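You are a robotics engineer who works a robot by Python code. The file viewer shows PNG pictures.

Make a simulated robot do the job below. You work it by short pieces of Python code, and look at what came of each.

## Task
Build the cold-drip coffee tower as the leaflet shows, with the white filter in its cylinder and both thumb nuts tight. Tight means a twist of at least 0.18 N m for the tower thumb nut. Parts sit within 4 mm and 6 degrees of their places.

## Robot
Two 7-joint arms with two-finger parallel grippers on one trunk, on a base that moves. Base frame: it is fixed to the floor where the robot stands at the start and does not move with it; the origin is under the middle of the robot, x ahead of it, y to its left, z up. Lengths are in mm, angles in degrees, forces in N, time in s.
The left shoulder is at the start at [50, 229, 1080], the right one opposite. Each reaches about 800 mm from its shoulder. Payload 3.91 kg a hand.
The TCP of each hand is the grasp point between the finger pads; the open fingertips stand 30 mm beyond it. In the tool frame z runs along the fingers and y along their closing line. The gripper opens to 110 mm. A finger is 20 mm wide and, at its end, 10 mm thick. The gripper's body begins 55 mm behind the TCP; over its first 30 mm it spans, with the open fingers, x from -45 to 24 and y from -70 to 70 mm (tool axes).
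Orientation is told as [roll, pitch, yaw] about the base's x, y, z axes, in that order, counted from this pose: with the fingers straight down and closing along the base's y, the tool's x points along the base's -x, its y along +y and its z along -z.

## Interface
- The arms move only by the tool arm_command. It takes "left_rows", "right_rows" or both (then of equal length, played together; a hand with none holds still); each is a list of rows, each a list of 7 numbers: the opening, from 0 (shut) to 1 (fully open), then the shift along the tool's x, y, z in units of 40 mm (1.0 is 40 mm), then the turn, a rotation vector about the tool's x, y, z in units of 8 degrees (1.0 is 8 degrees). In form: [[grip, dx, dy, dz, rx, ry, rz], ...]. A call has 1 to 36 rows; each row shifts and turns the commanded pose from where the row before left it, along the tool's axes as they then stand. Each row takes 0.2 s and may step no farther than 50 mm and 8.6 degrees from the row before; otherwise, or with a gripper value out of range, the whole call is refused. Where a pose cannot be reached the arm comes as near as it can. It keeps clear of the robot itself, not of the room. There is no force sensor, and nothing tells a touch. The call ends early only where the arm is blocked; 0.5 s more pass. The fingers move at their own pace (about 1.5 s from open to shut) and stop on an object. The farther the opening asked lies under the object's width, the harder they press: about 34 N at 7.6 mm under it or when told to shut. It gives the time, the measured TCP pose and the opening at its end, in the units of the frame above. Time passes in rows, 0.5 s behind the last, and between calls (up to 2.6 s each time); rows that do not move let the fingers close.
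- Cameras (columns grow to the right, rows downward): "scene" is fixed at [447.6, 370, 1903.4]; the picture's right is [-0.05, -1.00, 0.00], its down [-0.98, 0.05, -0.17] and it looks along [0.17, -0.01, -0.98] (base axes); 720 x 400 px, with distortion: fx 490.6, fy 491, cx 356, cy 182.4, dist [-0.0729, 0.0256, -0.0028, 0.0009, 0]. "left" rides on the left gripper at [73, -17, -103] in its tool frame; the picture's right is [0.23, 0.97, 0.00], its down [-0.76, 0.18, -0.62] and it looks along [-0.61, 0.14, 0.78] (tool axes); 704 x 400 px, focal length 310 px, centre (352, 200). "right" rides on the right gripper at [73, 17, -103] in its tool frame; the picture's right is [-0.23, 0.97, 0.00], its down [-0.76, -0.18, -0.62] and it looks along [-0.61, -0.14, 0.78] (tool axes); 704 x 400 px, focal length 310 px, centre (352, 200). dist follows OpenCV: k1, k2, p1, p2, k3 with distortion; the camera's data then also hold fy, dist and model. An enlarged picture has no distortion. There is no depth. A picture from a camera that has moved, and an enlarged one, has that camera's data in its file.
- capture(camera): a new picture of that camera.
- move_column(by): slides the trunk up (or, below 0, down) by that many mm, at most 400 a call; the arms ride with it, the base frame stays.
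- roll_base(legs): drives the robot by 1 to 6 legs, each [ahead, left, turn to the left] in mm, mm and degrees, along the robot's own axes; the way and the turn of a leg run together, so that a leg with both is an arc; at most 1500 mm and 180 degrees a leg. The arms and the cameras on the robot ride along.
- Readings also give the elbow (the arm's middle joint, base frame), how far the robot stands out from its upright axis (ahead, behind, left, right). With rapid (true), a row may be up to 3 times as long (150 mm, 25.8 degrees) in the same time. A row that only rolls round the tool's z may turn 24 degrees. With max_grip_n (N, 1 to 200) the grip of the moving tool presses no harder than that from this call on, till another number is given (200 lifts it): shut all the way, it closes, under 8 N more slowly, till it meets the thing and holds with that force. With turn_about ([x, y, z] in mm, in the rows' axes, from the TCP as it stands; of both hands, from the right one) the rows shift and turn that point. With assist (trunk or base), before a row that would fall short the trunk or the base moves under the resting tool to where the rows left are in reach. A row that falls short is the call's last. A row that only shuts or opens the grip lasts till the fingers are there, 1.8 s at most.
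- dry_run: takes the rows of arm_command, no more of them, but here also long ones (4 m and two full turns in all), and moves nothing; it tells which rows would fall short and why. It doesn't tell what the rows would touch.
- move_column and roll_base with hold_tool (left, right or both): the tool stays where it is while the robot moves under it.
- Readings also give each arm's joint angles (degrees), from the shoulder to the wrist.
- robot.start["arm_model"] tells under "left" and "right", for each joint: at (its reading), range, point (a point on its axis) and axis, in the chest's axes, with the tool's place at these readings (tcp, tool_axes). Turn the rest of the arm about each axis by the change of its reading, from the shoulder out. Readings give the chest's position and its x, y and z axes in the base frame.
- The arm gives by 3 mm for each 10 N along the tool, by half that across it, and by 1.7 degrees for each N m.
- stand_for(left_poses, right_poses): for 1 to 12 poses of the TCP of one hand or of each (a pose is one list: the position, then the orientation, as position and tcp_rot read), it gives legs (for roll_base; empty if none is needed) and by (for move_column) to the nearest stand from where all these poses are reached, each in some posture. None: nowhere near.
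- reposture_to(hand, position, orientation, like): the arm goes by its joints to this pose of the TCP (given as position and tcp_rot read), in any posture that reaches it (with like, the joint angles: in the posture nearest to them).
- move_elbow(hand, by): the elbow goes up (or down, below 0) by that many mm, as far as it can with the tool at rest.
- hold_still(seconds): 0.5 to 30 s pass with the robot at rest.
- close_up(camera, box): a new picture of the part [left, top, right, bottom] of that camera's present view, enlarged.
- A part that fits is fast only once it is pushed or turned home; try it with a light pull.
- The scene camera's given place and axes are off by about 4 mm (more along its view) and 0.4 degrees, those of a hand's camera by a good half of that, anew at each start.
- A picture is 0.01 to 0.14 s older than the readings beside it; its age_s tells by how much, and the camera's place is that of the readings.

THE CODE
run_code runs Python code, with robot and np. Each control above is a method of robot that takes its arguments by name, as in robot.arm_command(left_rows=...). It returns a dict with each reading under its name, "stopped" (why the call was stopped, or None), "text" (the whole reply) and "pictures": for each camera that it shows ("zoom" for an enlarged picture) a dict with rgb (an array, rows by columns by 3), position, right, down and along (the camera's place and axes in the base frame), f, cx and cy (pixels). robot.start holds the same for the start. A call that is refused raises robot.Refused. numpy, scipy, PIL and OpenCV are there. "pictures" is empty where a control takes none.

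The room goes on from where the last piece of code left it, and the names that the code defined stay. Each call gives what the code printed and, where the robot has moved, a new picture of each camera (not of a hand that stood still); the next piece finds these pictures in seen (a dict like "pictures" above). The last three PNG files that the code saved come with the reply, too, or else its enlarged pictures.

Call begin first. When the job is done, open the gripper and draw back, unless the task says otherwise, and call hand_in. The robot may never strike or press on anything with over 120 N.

Request:
begin()

```text
The code runs in /workdir/runs/start0.
time_s: 0.0
left_position: [397.7, 425.6, 1027.6]
left_tcp_rot: [0.0, 0.0, 0.0]
left_finger_gap: 109.8
left_joint angles: [-15.8, 116.4, 21.4, 100.0, 115.6, -89.2, 18.4]
left_elbow: [106.5, 503.9, 1216.4]
right_position: [350.2, 35.7, 1061.2]
right_tcp_rot: [0.0, 0.0, 0.0]
right_finger_gap: 110.0
right_joint angles: [109.7, 9.1, -79.2, 96.7, -68.7, 100.8, -88.4]
right_elbow: [338.7, -258.6, 1189.9]
trunk travel left (down, up): [-300.0, 203.0]
robot x, y, heading: [1.3, -1.2, 0.2]
stands out: [443.0, 295.0, 572.0, 311.0]
chest position: [0.1, 0.8, 1080.0]
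chest axes: [[1.0, 0.0, 0.0], [0.0, 1.0, 0.0], [0.0, 0.0, 1.0]]
at 0 s; pictures: scene, right, left
```

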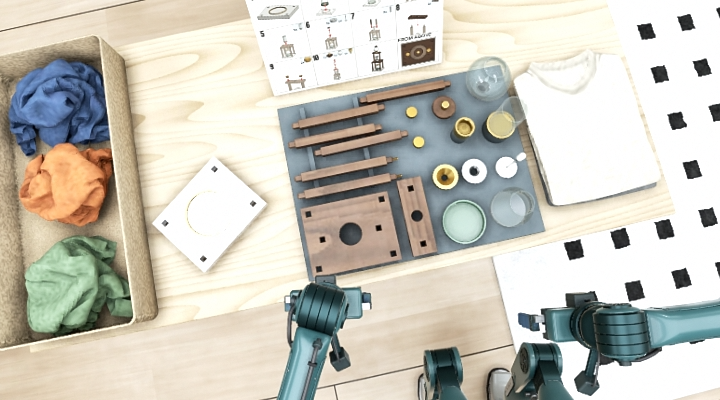

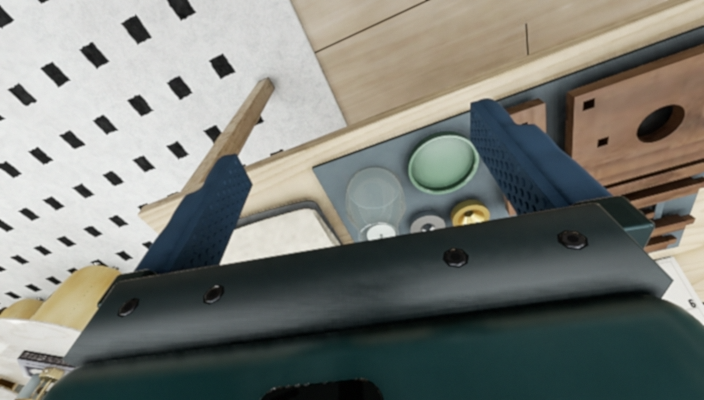

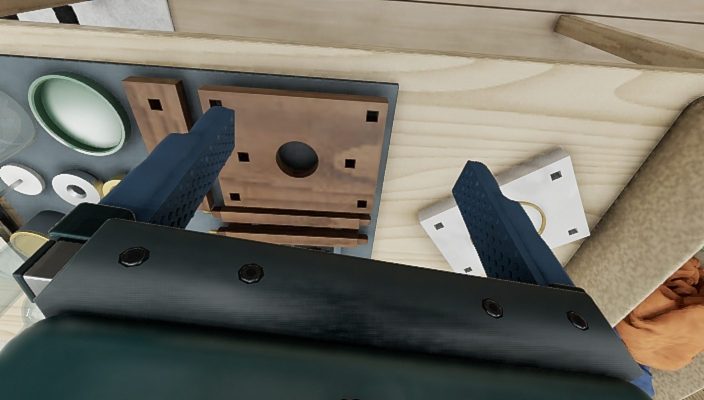

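```python
print(robot.start.keys())
for k,v in robot.start.items():
    if k not in('pictures','text'): print(k,v)
for c,p in robot.start['pictures'].items():
    print(c,{k:v for k,v in p.items() if k!='rgb'})
from PIL import Image
def save(p,name):
    Image.fromarray(p['rgb']).save(name)
r=robot.close_up(camera='scene',box=[240,0,460,110]); save(r['pictures']['zoom'],'a.png')
print({k:v for k,v in r['pictures']['zoom'].items() if k!='rgb'}, r['pictures']['zoom']['rgb'].shape)
r=robot.close_up(camera='scene',box=[270,70,460,285]); save(r['pictures']['zoom'],'b.png')
r=robot.close_up(camera='scene',box=[390,50,560,260]); save(r['pictures']['zoom'],'c.png')
```

```text
dict_keys(['stopped', 'text', 'time_s', 'left_position', 'left_tcp_rot', 'left_finger_gap', 'left_joint angles', 'left_elbow', 'right_position', 'right_tcp_rot', 'right_finger_gap', 'right_joint angles', 'right_elbow', 'trunk travel left (down, up)', 'robot x, y, heading', 'stands out', 'chest position', 'chest axes', 'pictures', 'arm_model'])
stopped None
time_s 0.0
left_position [397.7, 425.6, 1027.6]
left_tcp_rot [0.0, 0.0, 0.0]
left_finger_gap 109.8
left_joint angles [-15.8, 116.4, 21.4, 100.0, 115.6, -89.2, 18.4]
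left_elbow [106.5, 503.9, 1216.4]
right_position [350.2, 35.7, 1061.2]
right_tcp_rot [0.0, 0.0, 0.0]
right_finger_gap 110.0
right_joint angles [109.7, 9.1, -79.2, 96.7, -68.7, 100.8, -88.4]
right_elbow [338.7, -258.6, 1189.9]
trunk travel left (down, up) [-300.0, 203.0]
robot x, y, heading [1.3, -1.2, 0.2]
stands out [443.0, 295.0, 572.0, 311.0]
chest position [0.1, 0.8, 1080.0]
chest axes [[1.0, 0.0, 0.0], [0.0, 1.0, 0.0], [0.0, 0.0, 1.0]]
arm_model {'left': {'at': [-15.76, 116.42, 21.43, 99.99, 115.62, -89.23, 18.43], 'range': [[-66.0, 170.0], [-23.0, 147.0], [-147.0, 147.0], [2.0, 144.0], [-164.0, 164.0], [-115.0, 115.0], [-172.0, 172.0]], 'point': [[50.0, 164.6, 0.0], [50.0, 229.0, 0.0], [61.2, 312.3, 39.8], [107.2, 503.4, 134.0], [204.0, 490.2, 141.4], [397.6, 425.8, 138.7], [397.6, 425.8, 83.7]], 'axis': [[0.0, -1.0, 0.0], [0.9624, 0.0, -0.2716], [-0.1209, -0.8956, -0.4282], [0.1253, 0.4142, -0.9015], [-0.9488, 0.3155, 0.0131], [-0.3155, -0.9489, -0.0002], [-0.0004, 0.0, 1.0]], 'slides': [False, False, False, False, False, False, False], 'tcp': [397.7, 425.8, -51.3], 'tool_axes': [[-1.0, -0.0006, -0.0004], [-0.0006, 1.0, 0.0], [0.0004, 0.0, -1.0]]}, 'right': {'at': [109.69, 9.08, -79.19, 96.7, -68.68, 100.83, -88.44], 'range': [[-66.0, 170.0], [-23.0, 147.0], [-147.0, 147.0], [2.0, 144.0], [-164.0, 164.0], [-115.0, 115.0], [-172.0, 172.0]], 'point': [[50.0, -164.6, 0.0], [50.0, -229.0, 0.0], [136.5, -243.7, 30.9], [339.9, -258.5, 107.7], [356.0, -165.2, 133.0], [350.6, 35.1, 171.4], [350.7, 35.1, 116.4]], 'axis': [[0.0, -1.0, 0.0], [0.337, 0.0, -0.9415], [0.9297, -0.1579, 0.3328], [-0.3589, -0.1852, 0.9148], [-0.0263, 0.9817, 0.1884], [-0.9996, -0.0267, -0.0002], [0.0002, 0.0005, -1.0]], 'slides': [False, False, False, False, False, False, False], 'tcp': [350.7, 35.2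, -18.6], 'tool_axes': [[-1.0, 0.0005, -0.0002], [0.0005, 1.0, 0.0005], [0.0002, 0.0005, -1.0]]}}
scene {'position': array([ 447.6,  370. , 1903.4]), 'right': array([-0.0504, -0.9987,  0.    ]), 'down': array([-0.9837,  0.0496, -0.1729]), 'along': array([ 0.1727, -0.0087, -0.9849]), 'f': 490.6, 'cx': 356.0, 'cy': 182.4, 'fy': 491.0, 'dist': array([-0.0729,  0.0256, -0.0028,  0.0009,  0.    ]), 'model': 'radial', 'age_s': 0.049}
right {'position': array([ 278.5,   53.2, 1164.5]), 'right': array([2.267e-01, 9.739e-01, 4.000e-04]), 'down': array([ 0.7619, -0.1776,  0.6228]), 'along': array([ 0.6067, -0.1409, -0.7823]), 'f': 309.8, 'cx': 352.0, 'cy': 200.0, 'age_s': 0.036}
left {'position': array([ 323.3,  409.8, 1130.4]), 'right': array([-2.278e-01,  9.737e-01, -8.000e-04]), 'down': array([0.7606, 0.1784, 0.6242]), 'along': array([ 0.6079,  0.1416, -0.7812]), 'f': 309.8, 'cx': 352.0, 'cy': 200.0, 'age_s': 0.052}
{'position': array([ 447.6,  370. , 1903.4]), 'right': array([-0.0504, -0.9987,  0.    ]), 'down': array([-0.9837,  0.0496, -0.1729]), 'along': array([ 0.1727, -0.0087, -0.9849]), 'f': 1587.9, 'cx': 380.0, 'cy': 614.4, 'age_s': 0.049} (399, 720, 3)
at 0 s; pictures: a.png, b.png, c.png
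```

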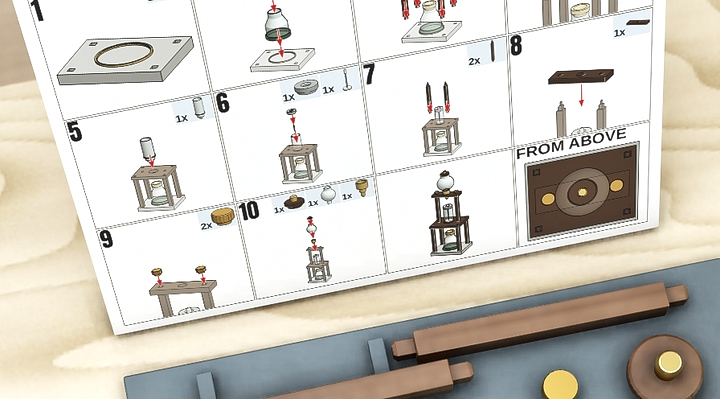

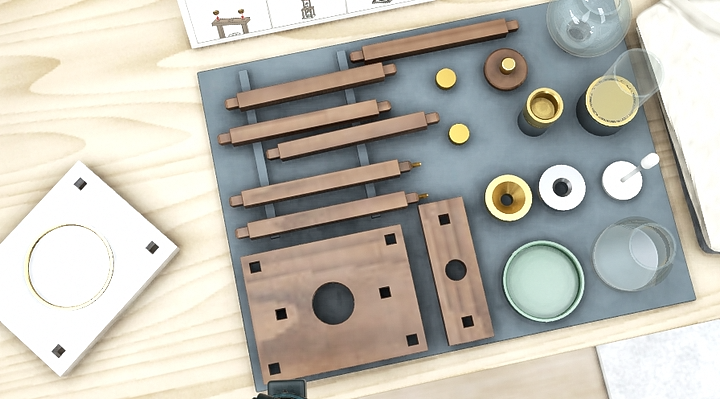

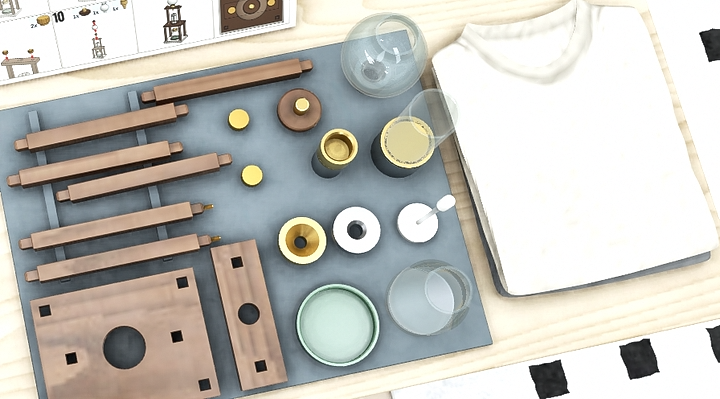

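```python
r=robot.close_up(camera='scene',box=[245,0,345,55]); save(r['pictures']['zoom'],'a.png')
r=robot.close_up(camera='scene',box=[345,0,445,55]); save(r['pictures']['zoom'],'b.png')
r=robot.close_up(camera='scene',box=[265,42,365,98]); save(r['pictures']['zoom'],'c.png')
```

```text
at 0 s; pictures: a.png, b.png, c.png
```

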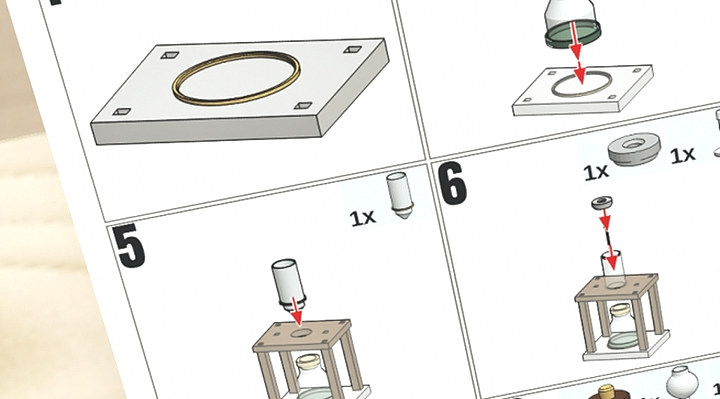

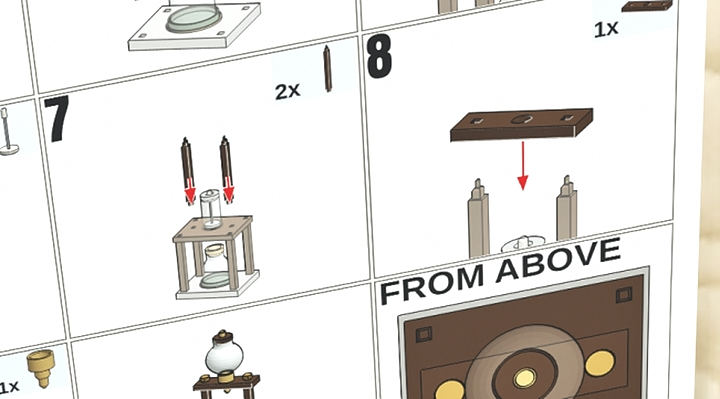

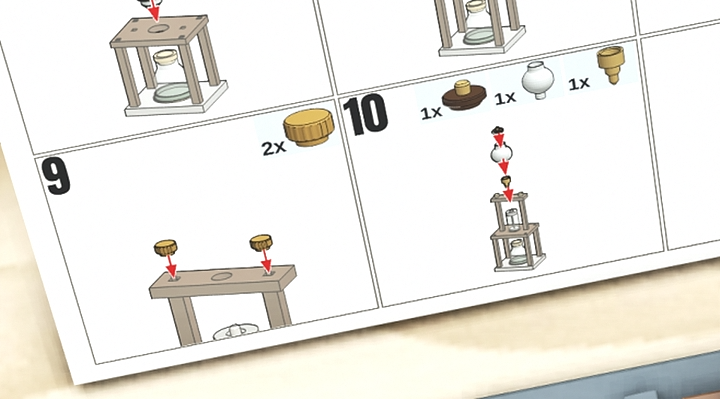

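```python
r=robot.close_up(camera='scene',box=[350,25,450,81]); save(r['pictures']['zoom'],'a.png')
r=robot.close_up(camera='scene',box=[420,50,560,150]); save(r['pictures']['zoom'],'b.png')
r=robot.close_up(camera='scene',box=[420,145,560,250]); save(r['pictures']['zoom'],'c.png')
```

```text
at 0 s; pictures: a.png, b.png, c.png
```

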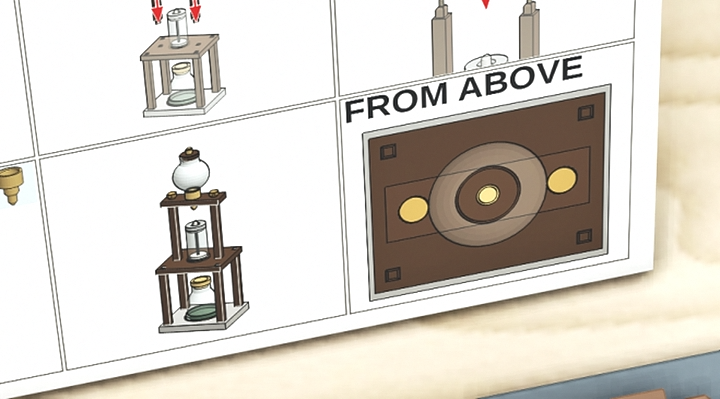

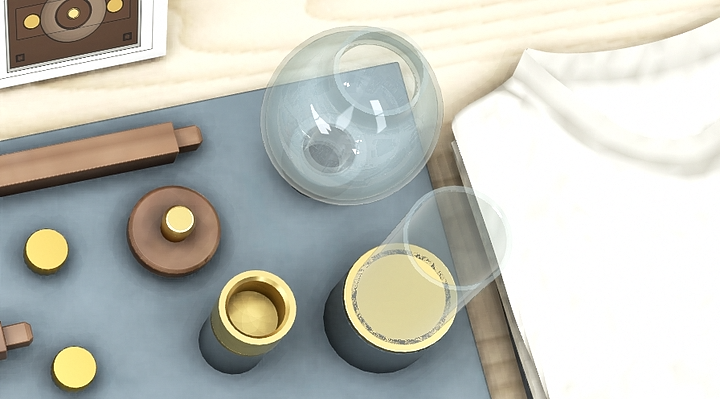

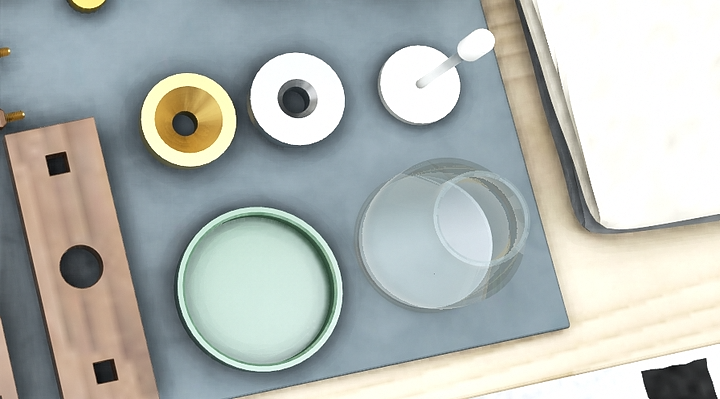

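```python
lib = r'''
import numpy as np, cv2
from PIL import Image, ImageDraw
from scipy.spatial.transform import Rotation as Rot
np.set_printoptions(precision=2, suppress=True, linewidth=150)
R0=np.diag([-1.,1,-1])
def rpy2R(rpy): return Rot.from_euler('xyz',rpy,degrees=True).as_matrix()@R0
def R2rpy(R): return Rot.from_matrix(R@R0.T).as_euler('xyz',degrees=True)
def Rz(a): return Rot.from_euler('z',a,degrees=True).as_matrix()
def Rx(a): return Rot.from_euler('x',a,degrees=True).as_matrix()
def Ry(a): return Rot.from_euler('y',a,degrees=True).as_matrix()
def Rax(ax,a):
    ax=np.array(ax,float); return Rot.from_rotvec(ax/np.linalg.norm(ax)*np.radians(a)).as_matrix()
def A(*a): return np.array(a if len(a)>1 else a[0],float)
def unit(v): v=np.array(v,float); return v/np.linalg.norm(v)
def save(p,name): Image.fromarray(p['rgb'] if isinstance(p,dict) else p).save(name)
def camR(p): return np.array([p['right'],p['down'],p['along']],float)
def ray(p,uv):
    u,v=uv
    if p.get('dist') is not None:
        K=np.array([[p['f'],0,p['cx']],[0,p.get('fy',p['f']),p['cy']],[0,0,1]])
        x,y=cv2.undistortPoints(np.array([[[u,v]]],float),K,np.array(p['dist']))[0,0]
    else:
        x=(u-p['cx'])/p['f']; y=(v-p['cy'])/p.get('fy',p['f'])
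    d=camR(p).T@np.array([x,y,1.]); return np.array(p['position'],float),d/np.linalg.norm(d)
def onz(p,uv,z):
    o,d=ray(p,uv); return o+d*(z-o[2])/d[2]
def onplane(p,uv,pt,n):
    o,d=ray(p,uv); n=np.array(n,float); return o+d*np.dot(np.array(pt)-o,n)/np.dot(d,n)
def proj(p,X):
    X=np.array(X,float); c=(X-p['position'])@camR(p).T
    x=c[...,0]/c[...,2]; y=c[...,1]/c[...,2]
    if p.get('dist') is not None:
        k1,k2,p1,p2,k3=p['dist']; r2=x*x+y*y; s=1+k1*r2+k2*r2*r2+k3*r2**3
        x,y=x*s+2*p1*x*y+p2*(r2+2*x*x), y*s+p1*(r2+2*y*y)+2*p2*x*y
    return np.stack([p['f']*x+p['cx'],p.get('fy',p['f'])*y+p['cy']],-1)
def tri(obs):
    M=np.zeros((3,3)); b=np.zeros(3); rs=[ray(p,uv) for p,uv in obs]
    for o,d in rs:
        P=np.eye(3)-np.outer(d,d); M+=P; b+=P@o
    X=np.linalg.solve(M,b)
    return X,[round(float(np.linalg.norm(np.cross(X-o,d))),2) for o,d in rs]
'''
open('lib.py','w').write(lib); exec(lib)
S0=robot.start['pictures']['scene'];L0=robot.start['pictures']['left'];Rr0=robot.start['pictures']['right']
for a,b in [((350,233),(297,158)),((319,269),(372,116)),((392,253),(215,103)),((417,215),(-1,-1)),((423,243),(154,104)),((205,259),(557,176)),((254,203),(438,226)),((166,222),(573,232))]:
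    if b[0]>0: print(tri([(S0,a),(L0,b)]))
print(tri([(S0,(350,233)),(Rr0,(660,122))]))
print(tri([(S0,(464,221)),(Rr0,(443,163)),(L0,(79,115))]))
```

```text
(array([526.76, 384.26, 806.29]), [4.83, 4.83])
(array([448.94, 455.28, 824.03]), [4.9, 4.9])
(array([478.96, 291.35, 803.75]), [3.53, 3.53])
(array([499.33, 220.29, 793.45]), [5.11, 5.11])
(array([480.59, 707.37, 807.82]), [3.46, 3.46])
(array([603.01, 599.67, 797.74]), [5.27, 5.27])
(array([567.7 , 800.4 , 799.78]), [4.28, 4.28])
(array([523.23, 381.19, 809.73]), [3.17, 3.17])
(array([542.25, 123.99, 780.05]), [7.45, 4.51, 4.25])
at 0 s; pictures: none, as the robot has not moved
```

```python
for uv in [(275,96),(441,62),(279,108),(491,68),(545,231),(308,282)]: print(uv,onz(S0,uv,780))
lib2=r'''
ST={'last':None}
CMD={}
GR={'left':1.0,'right':1.0}
def upd(r):
    if 'left_position' in r: ST['last']=r
    return r
def pose(h):
    r=ST['last']; return A(r[h+'_position']), rpy2R(r[h+'_tcp_rot'])
def sync(h=None):
    for k in (['left','right'] if h is None else [h]): CMD[k]=pose(k)
def mkrows(p0,Ra,p1,Rb,g,step=40,astep=7.5,n=None):
    rv=Rot.from_matrix(Ra.T@Rb).as_rotvec(); ang=np.degrees(np.linalg.norm(rv))
    if n is None: n=max(1,int(np.ceil(max(np.linalg.norm(p1-p0)/step,ang/astep)-1e-9)))
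    rows=[];R=Ra; dR=Rot.from_rotvec(rv/n).as_matrix()
    for i in range(n):
        d=R.T@((p1-p0)/n)/40
        rows.append([float(g)]+[float(x) for x in d]+[float(x) for x in np.degrees(rv/n)/8]); R=R@dR
    return rows
def status(h,r=None):
    r=r or ST['last']; p,R=pose(h); c=CMD[h]
    e=np.degrees(Rot.from_matrix(R@c[1].T).as_rotvec())
    print(h,'t',r['time_s'],'p',p,'rpy',r[h+'_tcp_rot'],'gap',r[h+'_finger_gap'],'err',p-c[0],e,'STOP' if r['stopped'] else '',r['stopped'] or '')
def plan(h,wps,g=None,step=40,astep=7.5):
    p,R=CMD[h]; rows=[]; g=GR[h] if g is None else g
    for w in wps:
        p1=A(w[0]) if w[0] is not None else p; R1=w[1] if len(w)>1 and w[1] is not None else R
        rows+=mkrows(p,R,p1,R1,g,step,astep); p,R=p1,R1
    return rows,p,R
def dry(h,wps,**k):
    rows,p,R=plan(h,wps,step=k.get('step',200),astep=k.get('astep',30))
    r=robot.dry_run(**{h+'_rows':rows}); print(r['text']); return r
def path(h,wps,g=None,step=40,astep=7.5,quiet=False,**kw):
    rows,p,R=plan(h,wps,g,step,astep)
    if g is not None: GR[h]=g
    for i in range(0,len(rows),36):
        r=upd(robot.arm_command(**{h+'_rows':rows[i:i+36]},**kw))
        if r['stopped']:
            print('STOPPED',r['text']); sync(h); raise RuntimeError('stopped')
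    CMD[h]=(p,R)
    if not quiet: status(h)
    return r
def go(h,p=None,R=None,**k): return path(h,[(p,R)],**k)
def rel(h,d,**k): return go(h,CMD[h][0]+A(d),**k)
def grip(h,mm,n=1,quiet=False,**kw):
    g=min(1,max(0,mm/110)); GR[h]=g
    r=upd(robot.arm_command(**{h+'_rows':[[g,0,0,0,0,0,0]]*n},**kw))
    if not quiet: status(h)
    return r
PICS={}
def cap(c,name=None,fn=None):
    r=robot.capture(camera=c); p=r['pictures'][c]
    if name: PICS[name]=p
    if fn: save(p,fn)
    return p
def zoom(c,box,fn=None,name=None):
    r=robot.close_up(camera=c,box=[int(round(x)) for x in box]); p=r['pictures']['zoom']
    if fn: save(p,fn)
    if name: PICS[name]=p
    return p
def J(h): print(h,ST['last'][h+'_joint angles'],'elbow',ST['last'][h+'_elbow'],'chest',ST['last']['chest position'])
'''
open('lib2.py','w').write(lib2); exec(lib2)
upd(robot.start); sync()
r=dry('left',[((620,380,1100),rpy2R([0,-35,0]))])
print(r.keys())
```

```text
(275, 96) [864.99 544.29 780.  ]
(441, 62) [931.65 137.92 780.  ]
(279, 108) [834.3  535.24 780.  ]
(491, 68) [910.65  16.64 780.  ]
(545, 231) [508.32 -70.02 780.  ]
(308, 282) [422.24 479.75 780.  ]
every row is in reach
dict_keys(['stopped', 'text', 'every row is in reach', 'pictures'])
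at 0 s; pictures: scene
```

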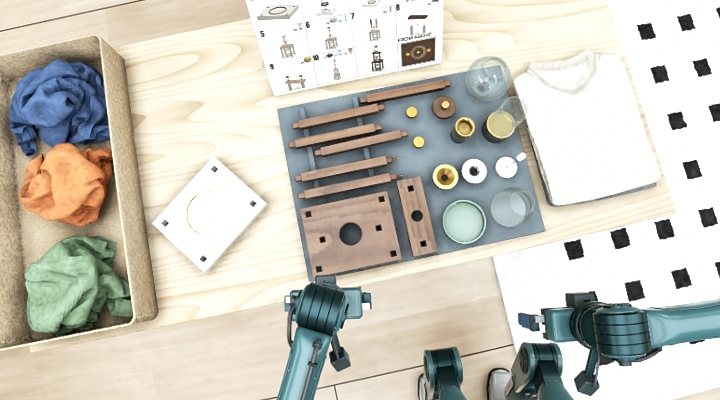

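```python
go('left',(680,370,1090),rpy2R([0,-32,0])); J('left')
print(ST['last']['text'])
```

```text
left t 2.1 p [ 680.4  369.5 1087.9] rpy [0.3, -31.5, -0.2] gap 109.8 err [ 0.4 -0.5 -2.1] [ 0.26  0.5  -0.04]  
left [-57.1, 147.1, 50.5, 47.6, 119.2, -63.3, 6.9] elbow [281.7, 387.0, 1217.7] chest [0.1, 1.0, 1080.5]
time_s: 2.1
left_position: [680.4, 369.5, 1087.9]
left_tcp_rot: [0.3, -31.5, -0.2]
left_finger_gap: 109.8
left_joint angles: [-57.1, 147.1, 50.5, 47.6, 119.2, -63.3, 6.9]
left_elbow: [281.7, 387.0, 1217.7]
right_position: [350.2, 36.0, 1061.2]
right_tcp_rot: [0.0, 0.0, 0.0]
right_finger_gap: 110.0
right_joint angles: [109.7, 9.1, -79.2, 96.8, -68.7, 100.8, -88.4]
right_elbow: [338.4, -257.3, 1186.0]
left joints allow a turn about the tool's z of: [180.0, -160.0]
trunk travel left (down, up): [-300.0, 203.0]
robot x, y, heading: [1.3, -1.2, 0.2]
stands out: [705.0, 295.0, 456.0, 311.0]
chest position: [0.1, 1.0, 1080.5]
chest axes: [[1.0, 0.0001, 0.0], [-0.0001, 1.0, -0.0003], [0.0, 0.0003, 1.0]]
at 2 s; pictures: scene, left
```

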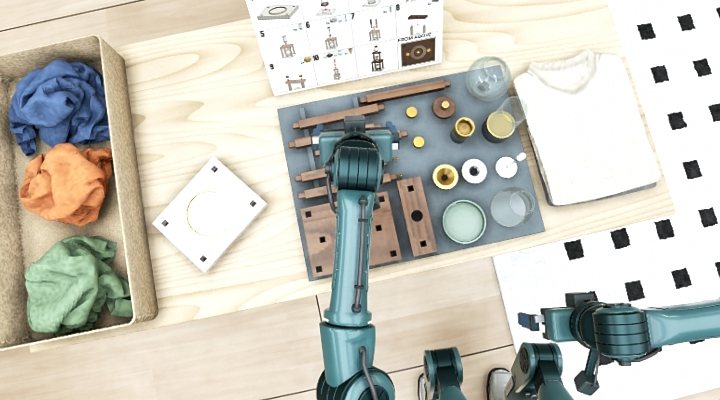

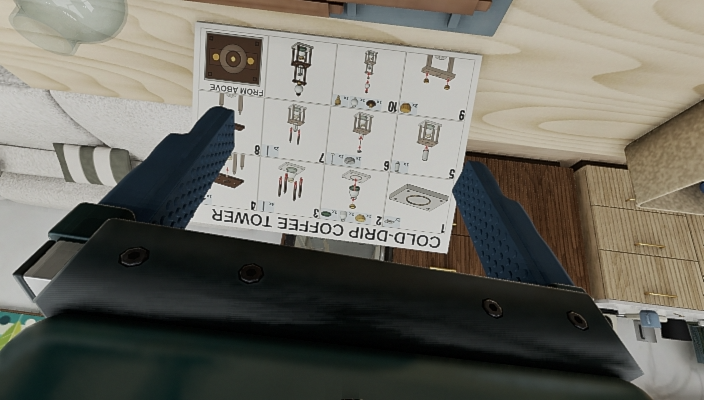

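```python
PICS['L1']=seen['left']
def zr(box,fn):
    p=zoom('left',box); save(np.ascontiguousarray(p['rgb'][::-1,::-1]),fn)
zr([320,155,460,245],'a.png'); zr([200,145,340,235],'b.png'); zr([325,165,400,235],'c.png')
```

```text
at 2 s; pictures: a.png, b.png, c.png
```

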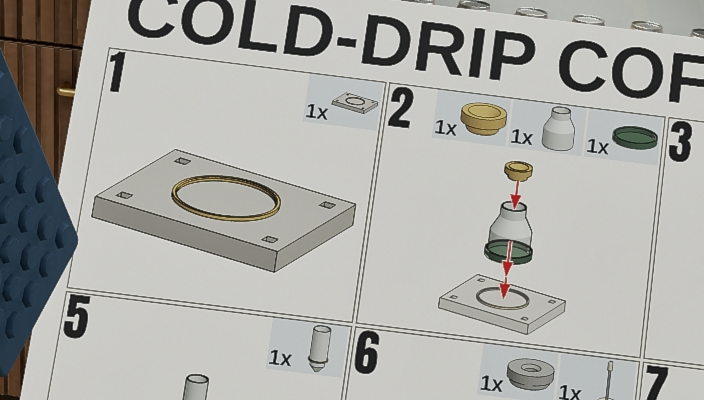

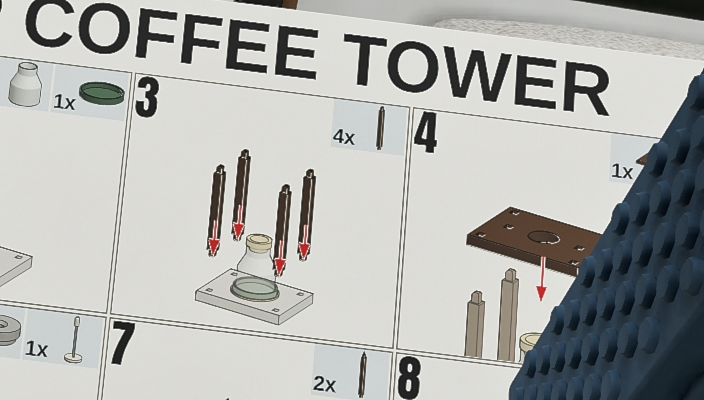

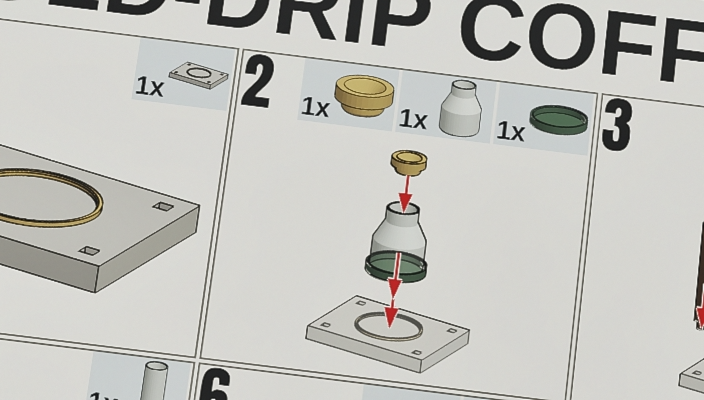

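```python
zr([330,108,400,168],'a.png'); zr([330,40,405,115],'b.png'); zr([265,35,340,105],'c.png')
```

```text
at 2 s; pictures: a.png, b.png, c.png
```

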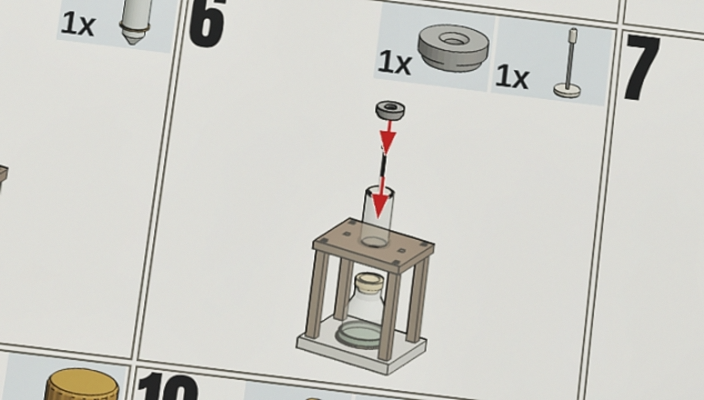

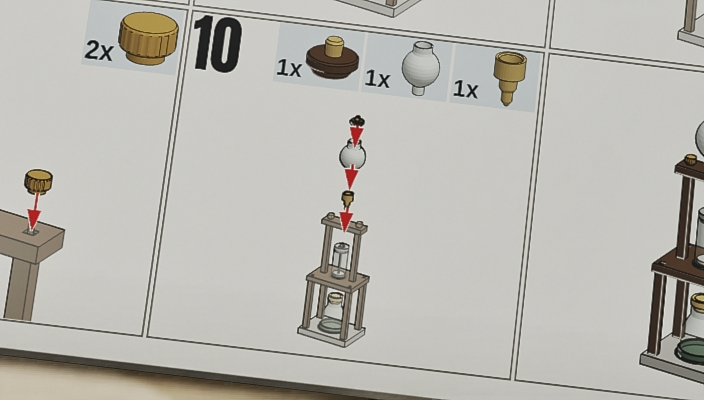

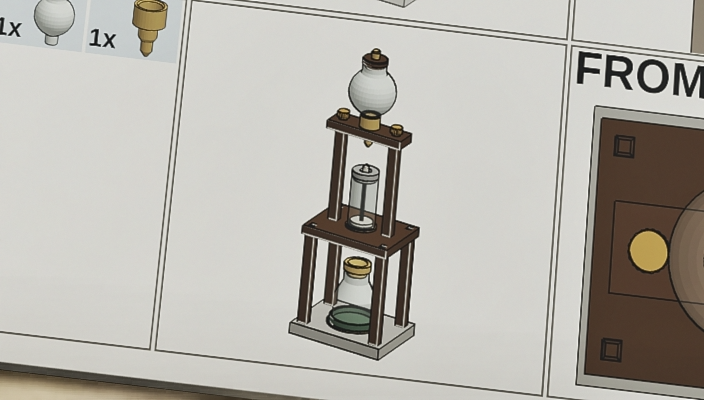

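```python
import time
for uv in [(30,350),(310,291),(675,215),(600,15),(214,156),(267,204),(206,272),(153,223),(158,315),(100,38)]: print(uv,onz(S0,uv,785))
zoom('scene',[140,145,285,285],'a.png','Sb')
zoom('scene',[280,75,460,205],'b.png','Sp')
zoom('scene',[300,250,720,400],'c.png')
```

```text
(30, 350) [ 294.54 1117.39  785.  ]
(310, 291) [402.24 475.53 785.  ]
(675, 215) [ 526.87 -384.03  785.  ]
(600, 15) [1038.49 -274.48  785.  ]
(214, 156) [723.16 690.58 785.  ]
(267, 204) [603.51 567.49 785.  ]
(206, 272) [454.73 710.09 785.  ]
(153, 223) [571.66 833.98 785.  ]
(158, 315) [363.17 820.48 785.  ]
(100, 38) [1040.59  981.56  785.  ]
at 2 s; pictures: a.png, b.png, c.png
```

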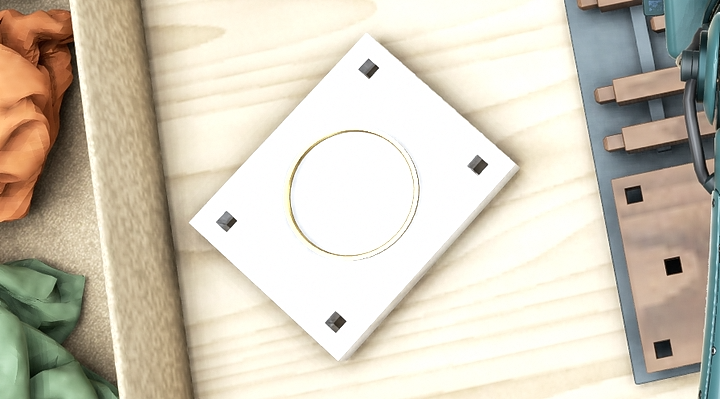

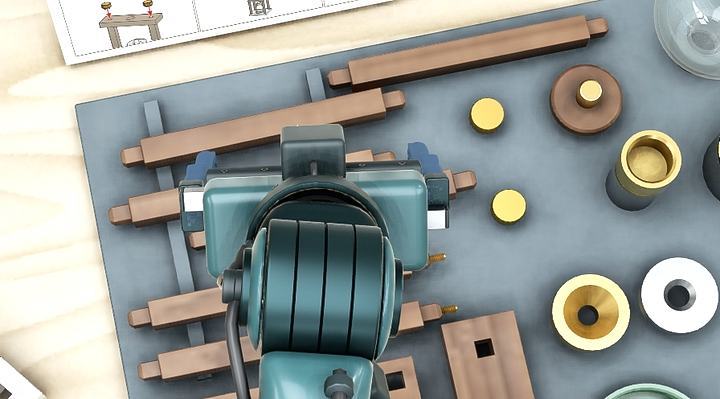

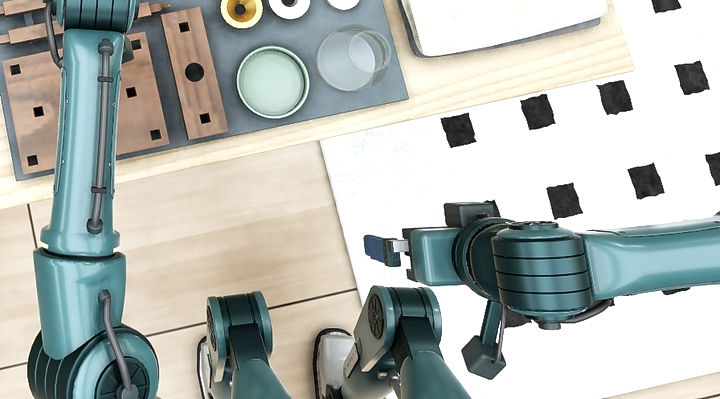

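```python
lib3=r'''
def hires(c,k=2,rows=1):
    # stitched picture of the upper part of a hand camera's view at k times the resolution
    w,h=704/k,400/k; tiles=[]; first=None
    for j in range(rows):
        row=[]
        for i in range(k):
            r=robot.close_up(camera=c,box=[i*w,j*h,(i+1)*w,(j+1)*h]); p=r['pictures']['zoom']
            if first is None: first=p
            row.append(p['rgb'])
        tiles.append(np.hstack(row))
    q=dict(first); q['rgb']=np.vstack(tiles); q['cam']=c; q['tcp']=pose(c); return q
'''
exec(lib3)
go('left',(500,660,1020),rpy2R([0,0,0])); J('left')
t=time.time(); q=hires('left'); print(time.time()-t); print({k:v for k,v in q.items() if k!='rgb'},q['rgb'].shape); save(q,'a.png')
p=cap('left'); print({k:v for k,v in p.items() if k!='rgb'})
```

```text
left t 4.2 p [ 532.6  602.5 1033.4] rpy [0.0, -6.3, -0.1] gap 109.8 err [ 32.6 -57.5  13.4] [-0.01 -6.3  -0.1 ]  
left [-67.6, 137.7, 47.1, 12.4, 123.5, -95.1, -32.9] elbow [276.2, 425.3, 1160.6] chest [0.2, 0.8, 1080.4]
1.6741859912872314
{'position': array([ 447.2,  587.2, 1126.7]), 'right': array([-0.23,  0.97, -0.03]), 'down': array([0.69, 0.18, 0.7 ]), 'along': array([ 0.69,  0.14, -0.71]), 'f': 619.6, 'cx': 704.0, 'cy': 400.0, 'age_s': 0.026, 'cam': 'left', 'tcp': (array([ 532.6,  602.5, 1033.4]), array([[-0.99,  0.  ,  0.11],
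       [ 0.  ,  1.  , -0.  ],
       [-0.11,  0.  , -0.99]]))} (400, 1408, 3)
{'position': array([ 447.2,  587.2, 1126.7]), 'right': array([-0.23,  0.97, -0.03]), 'down': array([0.69, 0.18, 0.7 ]), 'along': array([ 0.69,  0.14, -0.71]), 'f': 309.8, 'cx': 352.0, 'cy': 200.0, 'age_s': 0.026}
at 4 s; pictures: scene, left, a.png
```

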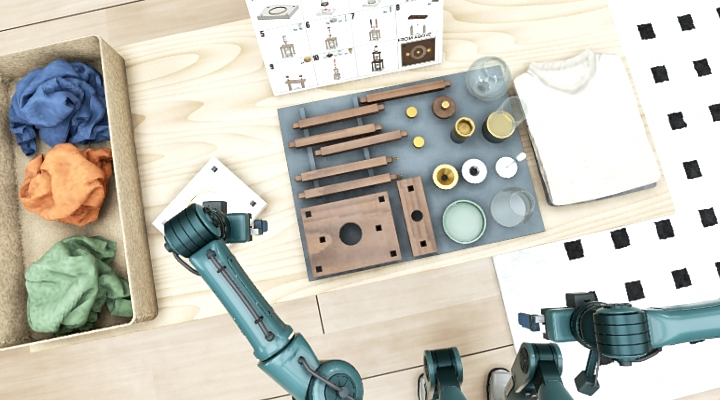

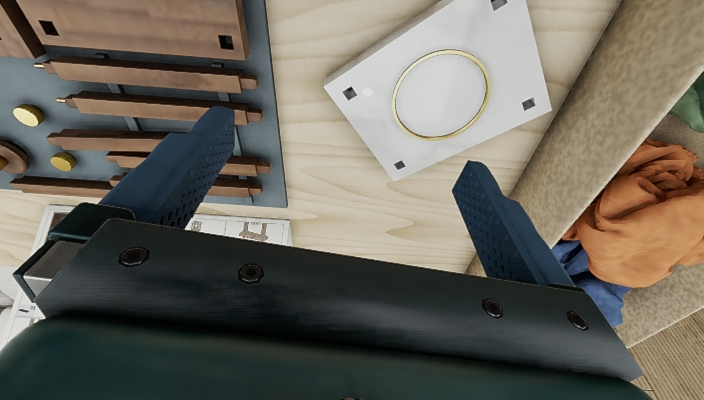

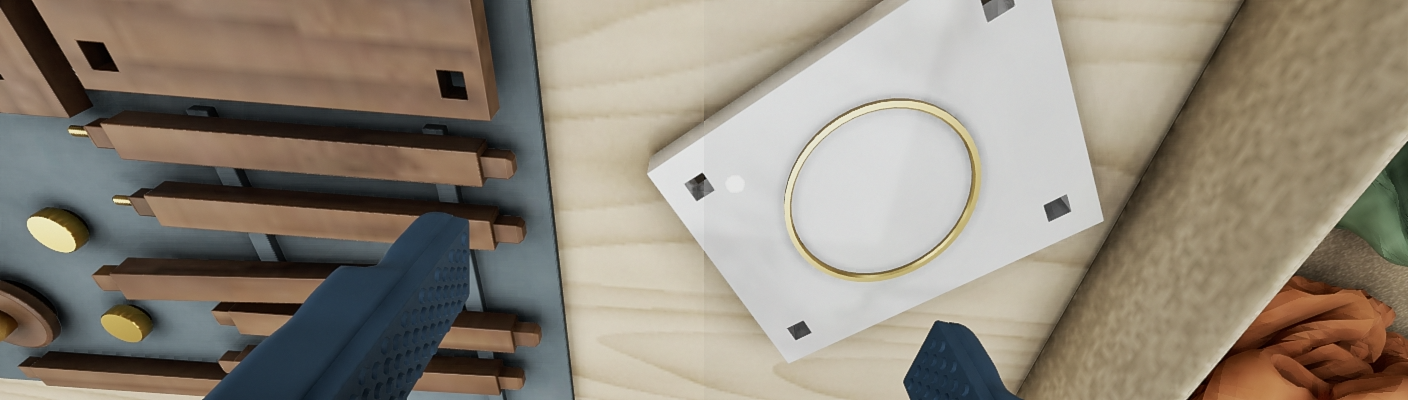

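```python
print(ST['last']['text']); print([k for k in ST['last'].keys()])
lib4=r'''
from scipy.optimize import least_squares
AM=robot.start['arm_model']
def fk(h,q,chest=None,pts=False):
    m=AM[h]; R=np.eye(3); t=np.zeros(3); P=[]
    for i in range(7):
        p=A(m['point'][i]); Ri=Rax(m['axis'][i],q[i]-m['at'][i])
        P.append(R@p+t)
        t=t+R@(p-Ri@p); R=R@Ri
    p=R@A(m['tcp'])+t; Rt=R@A(m['tool_axes']).T
    cp,cR=chest if chest is not None else chestnow()
    if pts: return cR@p+cp,cR@Rt,[cR@x+cp for x in P]
    return cR@p+cp,cR@Rt
def chestnow():
    r=ST['last']; return A(r['chest position']),A(r['chest axes']).T
def ik(h,p,R,q0,chest=None,w=0.02,margin=4):
    lo,hi=A(AM[h]['range']).T; lo=lo+margin; hi=hi-margin; q0=np.clip(A(q0),lo+1e-3,hi-1e-3)
    def f(q):
        pp,RR=fk(h,q,chest)
        return np.r_[pp-p,np.degrees(Rot.from_matrix(RR@R.T).as_rotvec())*3,w*(q-q0)]
    s=least_squares(f,q0,bounds=(lo,hi),max_nfev=60); return s.x,np.linalg.norm(s.fun[:6])
def iks(h,p,R,chest=None,n=12,seed=0):
    rng=np.random.default_rng(seed); lo,hi=A(AM[h]['range']).T; out=[]
    for i in range(n):
        q,e=ik(h,A(p),R,lo+(hi-lo)*(0.15+0.7*rng.random(7)),chest,w=0.002)
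        if e<1: out.append((min(np.min(q-lo),np.min(hi-q)),q,fk(h,q,chest,True)[2][3]))
    out.sort(key=lambda x:-x[0]); return out
'''
exec(lib4)
for h in ['left','right']:
    p,R=fk(h,ST['last'][h+'_joint angles']); print(p,R2rpy(R),pose(h)[0])
```

```text
time_s: 4.2
left_position: [532.6, 602.5, 1033.4]
left_tcp_rot: [0.0, -6.3, -0.1]
left_finger_gap: 109.8
left_joint angles: [-67.6, 137.7, 47.1, 12.4, 123.5, -95.1, -32.9]
left_elbow: [276.2, 425.3, 1160.6]
left hand out of reach, approached as far as the arm can: row 8 (row 8: joint 1 at its end (1 is at the shoulder); short by 30.0 mm and 3.0 degrees)
right_position: [350.3, 35.7, 1061.2]
right_tcp_rot: [0.0, 0.0, 0.0]
right_finger_gap: 110.0
right_joint angles: [109.7, 9.1, -79.2, 96.8, -68.7, 100.8, -88.4]
right_elbow: [341.0, -260.6, 1187.6]
left joints allow a turn about the tool's z of: [140.0, -200.0]
trunk travel left (down, up): [-300.0, 203.0]
robot x, y, heading: [1.3, -1.2, 0.2]
stands out: [571.0, 295.0, 673.0, 311.0]
chest position: [0.2, 0.8, 1080.4]
chest axes: [[1.0, 0.0, -0.0001], [0.0, 1.0, -0.0001], [0.0001, 0.0001, 1.0]]
['stopped', 'text', 'time_s', 'left_position', 'left_tcp_rot', 'left_finger_gap', 'left_joint angles', 'left_elbow', 'left hand out of reach, approached as far as the arm can', 'right_position', 'right_tcp_rot', 'right_finger_gap', 'right_joint angles', 'right_elbow', "left joints allow a turn about the tool's z of", 'trunk travel left (down, up)', 'robot x, y, heading', 'stands out', 'chest position', 'chest axes', 'pictures']
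[ 532.95  603.22 1033.96] [-0.03 -6.34 -0.01] [ 532.6  602.5 1033.4]
[ 350.64   35.92 1061.61] [ 0.02 -0.05 -0.  ] [ 350.3   35.7 1061.2]
at 4 s; pictures: none, as the robot has not moved
```

```python
lib5=r'''
def short(r): return [k+': '+str(v) for k,v in r.items() if 'out of reach' in k or 'short' in k]
def path(h,wps,g=None,step=40,astep=7.5,quiet=False,check=True,**kw):
    rows,p,R=plan(h,wps,g,step,astep)
    if check and len(rows)<=36 and 'assist' not in kw:
        d=robot.dry_run(**{h+'_rows':rows})
        if 'every row is in reach' not in d['text']:
            print('DRY:',d['text']); raise RuntimeError('not in reach')
    if g is not None: GR[h]=g
    for i in range(0,len(rows),36):
        r=upd(robot.arm_command(**{h+'_rows':rows[i:i+36]},**kw))
        if r['stopped'] or short(r):
            print('STOPPED',r['stopped'],short(r)); status(h); sync(h); raise RuntimeError('stopped')
    CMD[h]=(p,R)
    if not quiet: status(h)
    return r
def repost(h,p,R,like=None):
    kw={} if like is None else {'like':[float(x) for x in like]}
    r=upd(robot.reposture_to(hand=h,position=[float(x) for x in p],orientation=[float(x) for x in R2rpy(R)],**kw))
    CMD[h]=(A(p),R); status(h); J(h); return r
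'''
exec(lib5); sync('left')
for m,q,e in iks('left',(400,480,1060),rpy2R([0,0,0]),n=16): print(round(m),q,e)
```

```text
24 [-10.78 120.94  12.73  89.25 120.32 -90.57   5.86] [  99.93  493.48 1236.97]
24 [-10.91 120.64  13.16  89.25 120.01 -90.84   6.02] [ 100.03  494.25 1235.64]
18 [ 142.37   -3.1   122.82   89.26 -145.98  -73.45  -60.99] [ 248.44  229.87 1319.59]
15 [132.63  -7.99 110.49  89.27  47.04  80.73 110.29] [ 282.83  205.3  1284.84]
12 [ 120.09  -10.8    95.1    89.26 -119.49  -91.32  -77.46] [ 317.87  191.29 1233.32]
4 [ -28.45  107.58   44.85   89.27  -74.26  104.87 -168.  ] [ 113.71  521.1  1167.74]
4 [ 132.84   75.79 -110.77   89.27  100.01 -111.     13.45] [ 124.25  525.73 1139.28]
4 [ 132.8    75.8  -110.73   89.29  -79.98  111.   -166.53] [ 124.23  525.75 1139.21]
4 [ 99.71  -8.19  70.2   89.26  80.   111.    95.4 ] [ 354.19  204.28 1139.23]
at 4 s; pictures: none, as the robot has not moved
```

```python
go('left',(400,480,1030),rpy2R([0,0,0]))
r=upd(robot.move_column(by=120)); print(r['text']); sync()
for m,q,e in iks('left',(400,400,1080),rpy2R([0,0,0]),n=16): print(round(m),q,e)
```

```text
left t 6.0 p [ 399.7  480.6 1028.2] rpy [0.2, -0.5, 0.3] gap 109.8 err [-0.3  0.6 -1.8] [ 0.2 -0.5  0.3]  
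time_s: 8.0
left_position: [401.6, 480.2, 1148.1]
left_tcp_rot: [0.1, 0.1, 0.3]
left_finger_gap: 109.8
left_joint angles: [-24.3, 107.7, 34.6, 91.8, 106.4, -98.5, 12.0]
left_elbow: [110.2, 523.4, 1289.0]
right_position: [351.5, 35.1, 1180.8]
right_tcp_rot: [0.0, 0.0, 0.0]
right_finger_gap: 110.0
right_joint angles: [109.8, 9.2, -79.3, 96.7, -68.6, 100.7, -88.5]
right_elbow: [339.7, -257.7, 1305.7]
trunk travel left (down, up): [-420.0, 83.0]
robot x, y, heading: [1.3, -1.2, 0.2]
stands out: [447.0, 295.0, 582.0, 312.0]
chest position: [0.5, 0.3, 1199.4]
chest axes: [[1.0, 0.0, -0.0002], [0.0, 1.0, -0.0001], [0.0002, 0.0001, 1.0]]
28 [-21.1  118.62  16.07 106.94 113.88 -75.86  23.25] [ 123.71  498.82 1335.47]
15 [ -21.13  118.54   16.15  106.97  -66.18   75.92 -156.7 ] [ 123.64  499.02 1335.11]
10 [  81.32   77.01  -66.93  106.98  -87.56  104.53 -150.11] [ 138.41  527.24 1193.86]
10 [ 137.35  -13.32  131.93  106.96 -133.66  -58.58  -62.89] [ 267.16  172.38 1414.64]
6 [132.93 -16.82 126.52 106.96  52.46  62.88 112.88] [ 279.41  155.01 1395.85]
4 [  61.26   73.33  -42.66  106.95   87.85 -111.     29.89] [ 147.    522.4  1163.23]
4 [ 129.58  -19.    122.49  106.96 -123.62  -66.14  -69.7 ] [ 287.61  144.33 1381.26]
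4 [  61.26   73.33  -42.66  106.95   87.85 -111.     29.89] [ 147.    522.4  1163.23]
at 8 s; pictures: scene, right, left
```

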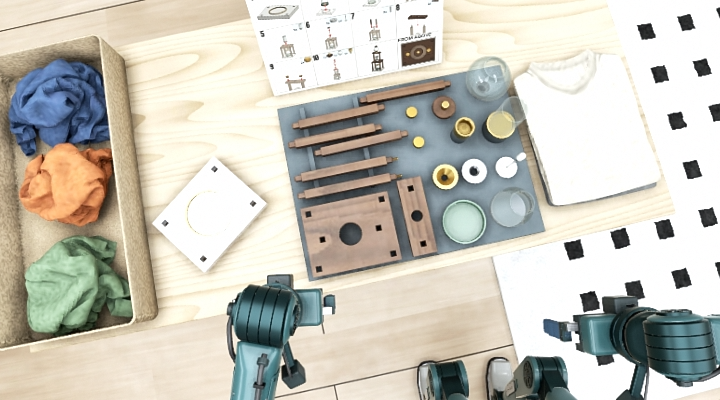

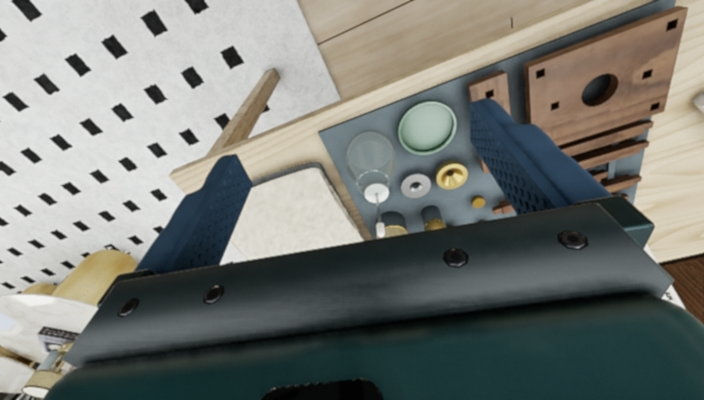

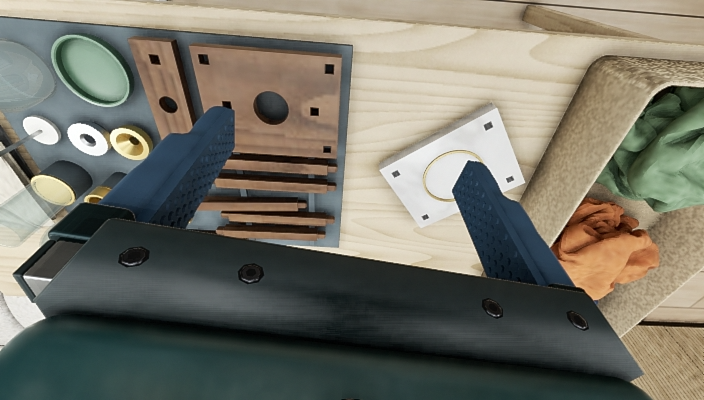

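```python
q,e=ik('left',A(500,380,1080),rpy2R([0,0,0]),[125,45,-105,80,90,-100,0]); print(q,e)
repost('left',(500,380,1080),rpy2R([0,0,0]),like=q)
for i in range(3): grip('left',110)
dry('left',[((450,380,1080),rpy2R([0,50,50]))])
dry('left',[((500,380,1080),rpy2R([0,0,-150]))])
dry('left',[((500,380,1080),rpy2R([0,0,150]))])
```

```text
[ 112.13   58.52 -109.14   84.27  101.28  -91.11   23.94] 0.004971176893290433
left t 12.9 p [ 499.5  380.  1079.9] rpy [0.0, 0.0, -0.1] gap 109.8 err [-0.5  0.  -0.1] [ 0.   0.  -0.1]  
left [106.8, 59.3, -101.9, 84.3, 98.2, -93.5, 24.2] elbow [220.8, 483.8, 1251.2] chest [-0.3, -0.0, 1203.9]
left t 13.1 p [ 499.6  379.9 1080. ] rpy [0.0, 0.0, -0.1] gap 109.8 err [-0.4 -0.1  0. ] [ 0.   0.  -0.1]  
left t 13.4 p [ 499.6  379.8 1080. ] rpy [0.0, 0.0, -0.2] gap 109.8 err [-0.4 -0.2  0. ] [ 0.   0.  -0.2]  
left t 13.7 p [ 499.6  379.9 1079.9] rpy [0.0, 0.0, -0.2] gap 109.8 err [-0.4 -0.1 -0.1] [ 0.   0.  -0.2]  
every row is in reach
every row is in reach
every row is in reach
at 14 s; pictures: scene, left
```

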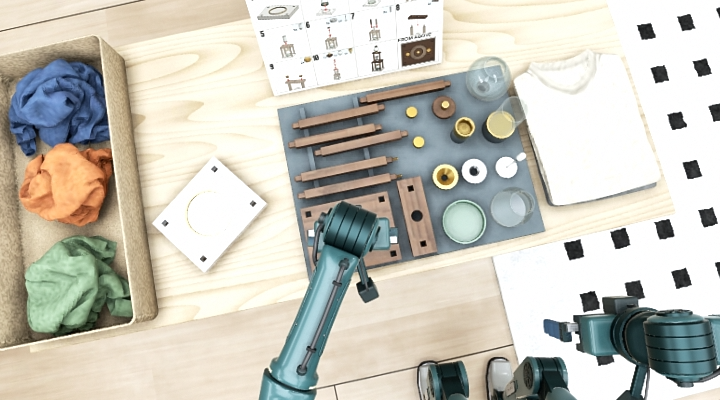

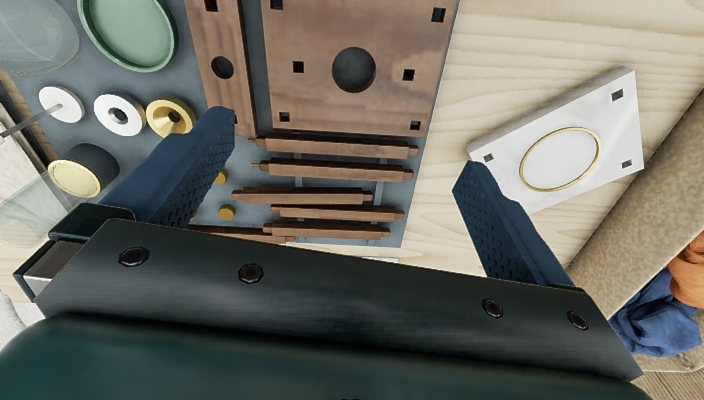

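```python
lib6=r'''
def nomcam(h):
    s=-1 if h=='left' else 1
    al=unit([-0.6071,-0.1412*s,0.7820]); ri=unit([-0.2266*s,0.974,0]); ri=unit(ri-al*(ri@al)); dn=np.cross(al,ri)
    return A(73,17*s,-103),np.array([ri,dn,al])
def lookpose(h,target,dist,R,px=(352,95)):
    c,M=nomcam(h); d=M.T@unit([(px[0]-352)/310,(px[1]-200)/310,1])
    return A(target)-R@(c+d*dist)
def Rt(yaw,pitch=0,roll=0): return Rz(yaw)@rpy2R([roll,pitch,0])
'''
exec(lib6)
p=seen['left']; P,R=pose('left'); print(R.T@(p['position']-P), camR(p)@R); print(nomcam('left'))
CAL={'left':[],'right':[]}
def calshot(h):
    upd(robot.hold_still(seconds=0.5)); q=hires(h); CAL[h].append(q); return q
T=(560,385,800)
for yaw,pit,rol,d in [(0,0,0,330),(0,25,0,300),(-45,10,15,300),(-90,10,0,320),(-135,5,0,340)]:
    R=Rt(yaw,pit,rol); P=lookpose('left',T,d,R); print(P)
    go('left',P,R); calshot('left')
```

```text
[  72.44  -15.95 -102.2 ] [[ 0.23  0.97  0.  ]
 [-0.76  0.18 -0.62]
 [-0.61  0.14  0.78]]
(array([  73.,  -17., -103.]), array([[ 0.23,  0.97,  0.  ],
       [-0.76,  0.18, -0.62],
       [-0.61,  0.14,  0.78]]))
[ 523.88  376.63 1007.4 ]
left t 14.6 p [ 524.1  375.  1008.9] rpy [0.0, 0.1, -0.2] gap 109.8 err [ 0.22 -1.63  1.5 ] [ 0.   0.1 -0.2]  
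[611.98 378.93 973.47]
DRY: left hand would fall short: row 3, 4 (row 3: the arm is stretched; short by 6.0 mm and 2.0 degrees; no clear posture reaches the last pose from here; it does with the base 100.0 mm ahead and 0.0 to the left; it does with the tool turned by [0.0, -30.0, 0.0] degrees about the base axes; with assist the robot looks for a place from which the rows are in reach)
Traceback (most recent call last):
  File "code15", line 20, in <module>
    go('left',P,R); calshot('left')
    ~~^^^^^^^^^^^^
RuntimeError: not in reach
at 15 s; pictures: scene, left, 044_zoom.png, 045_zoom.png
```

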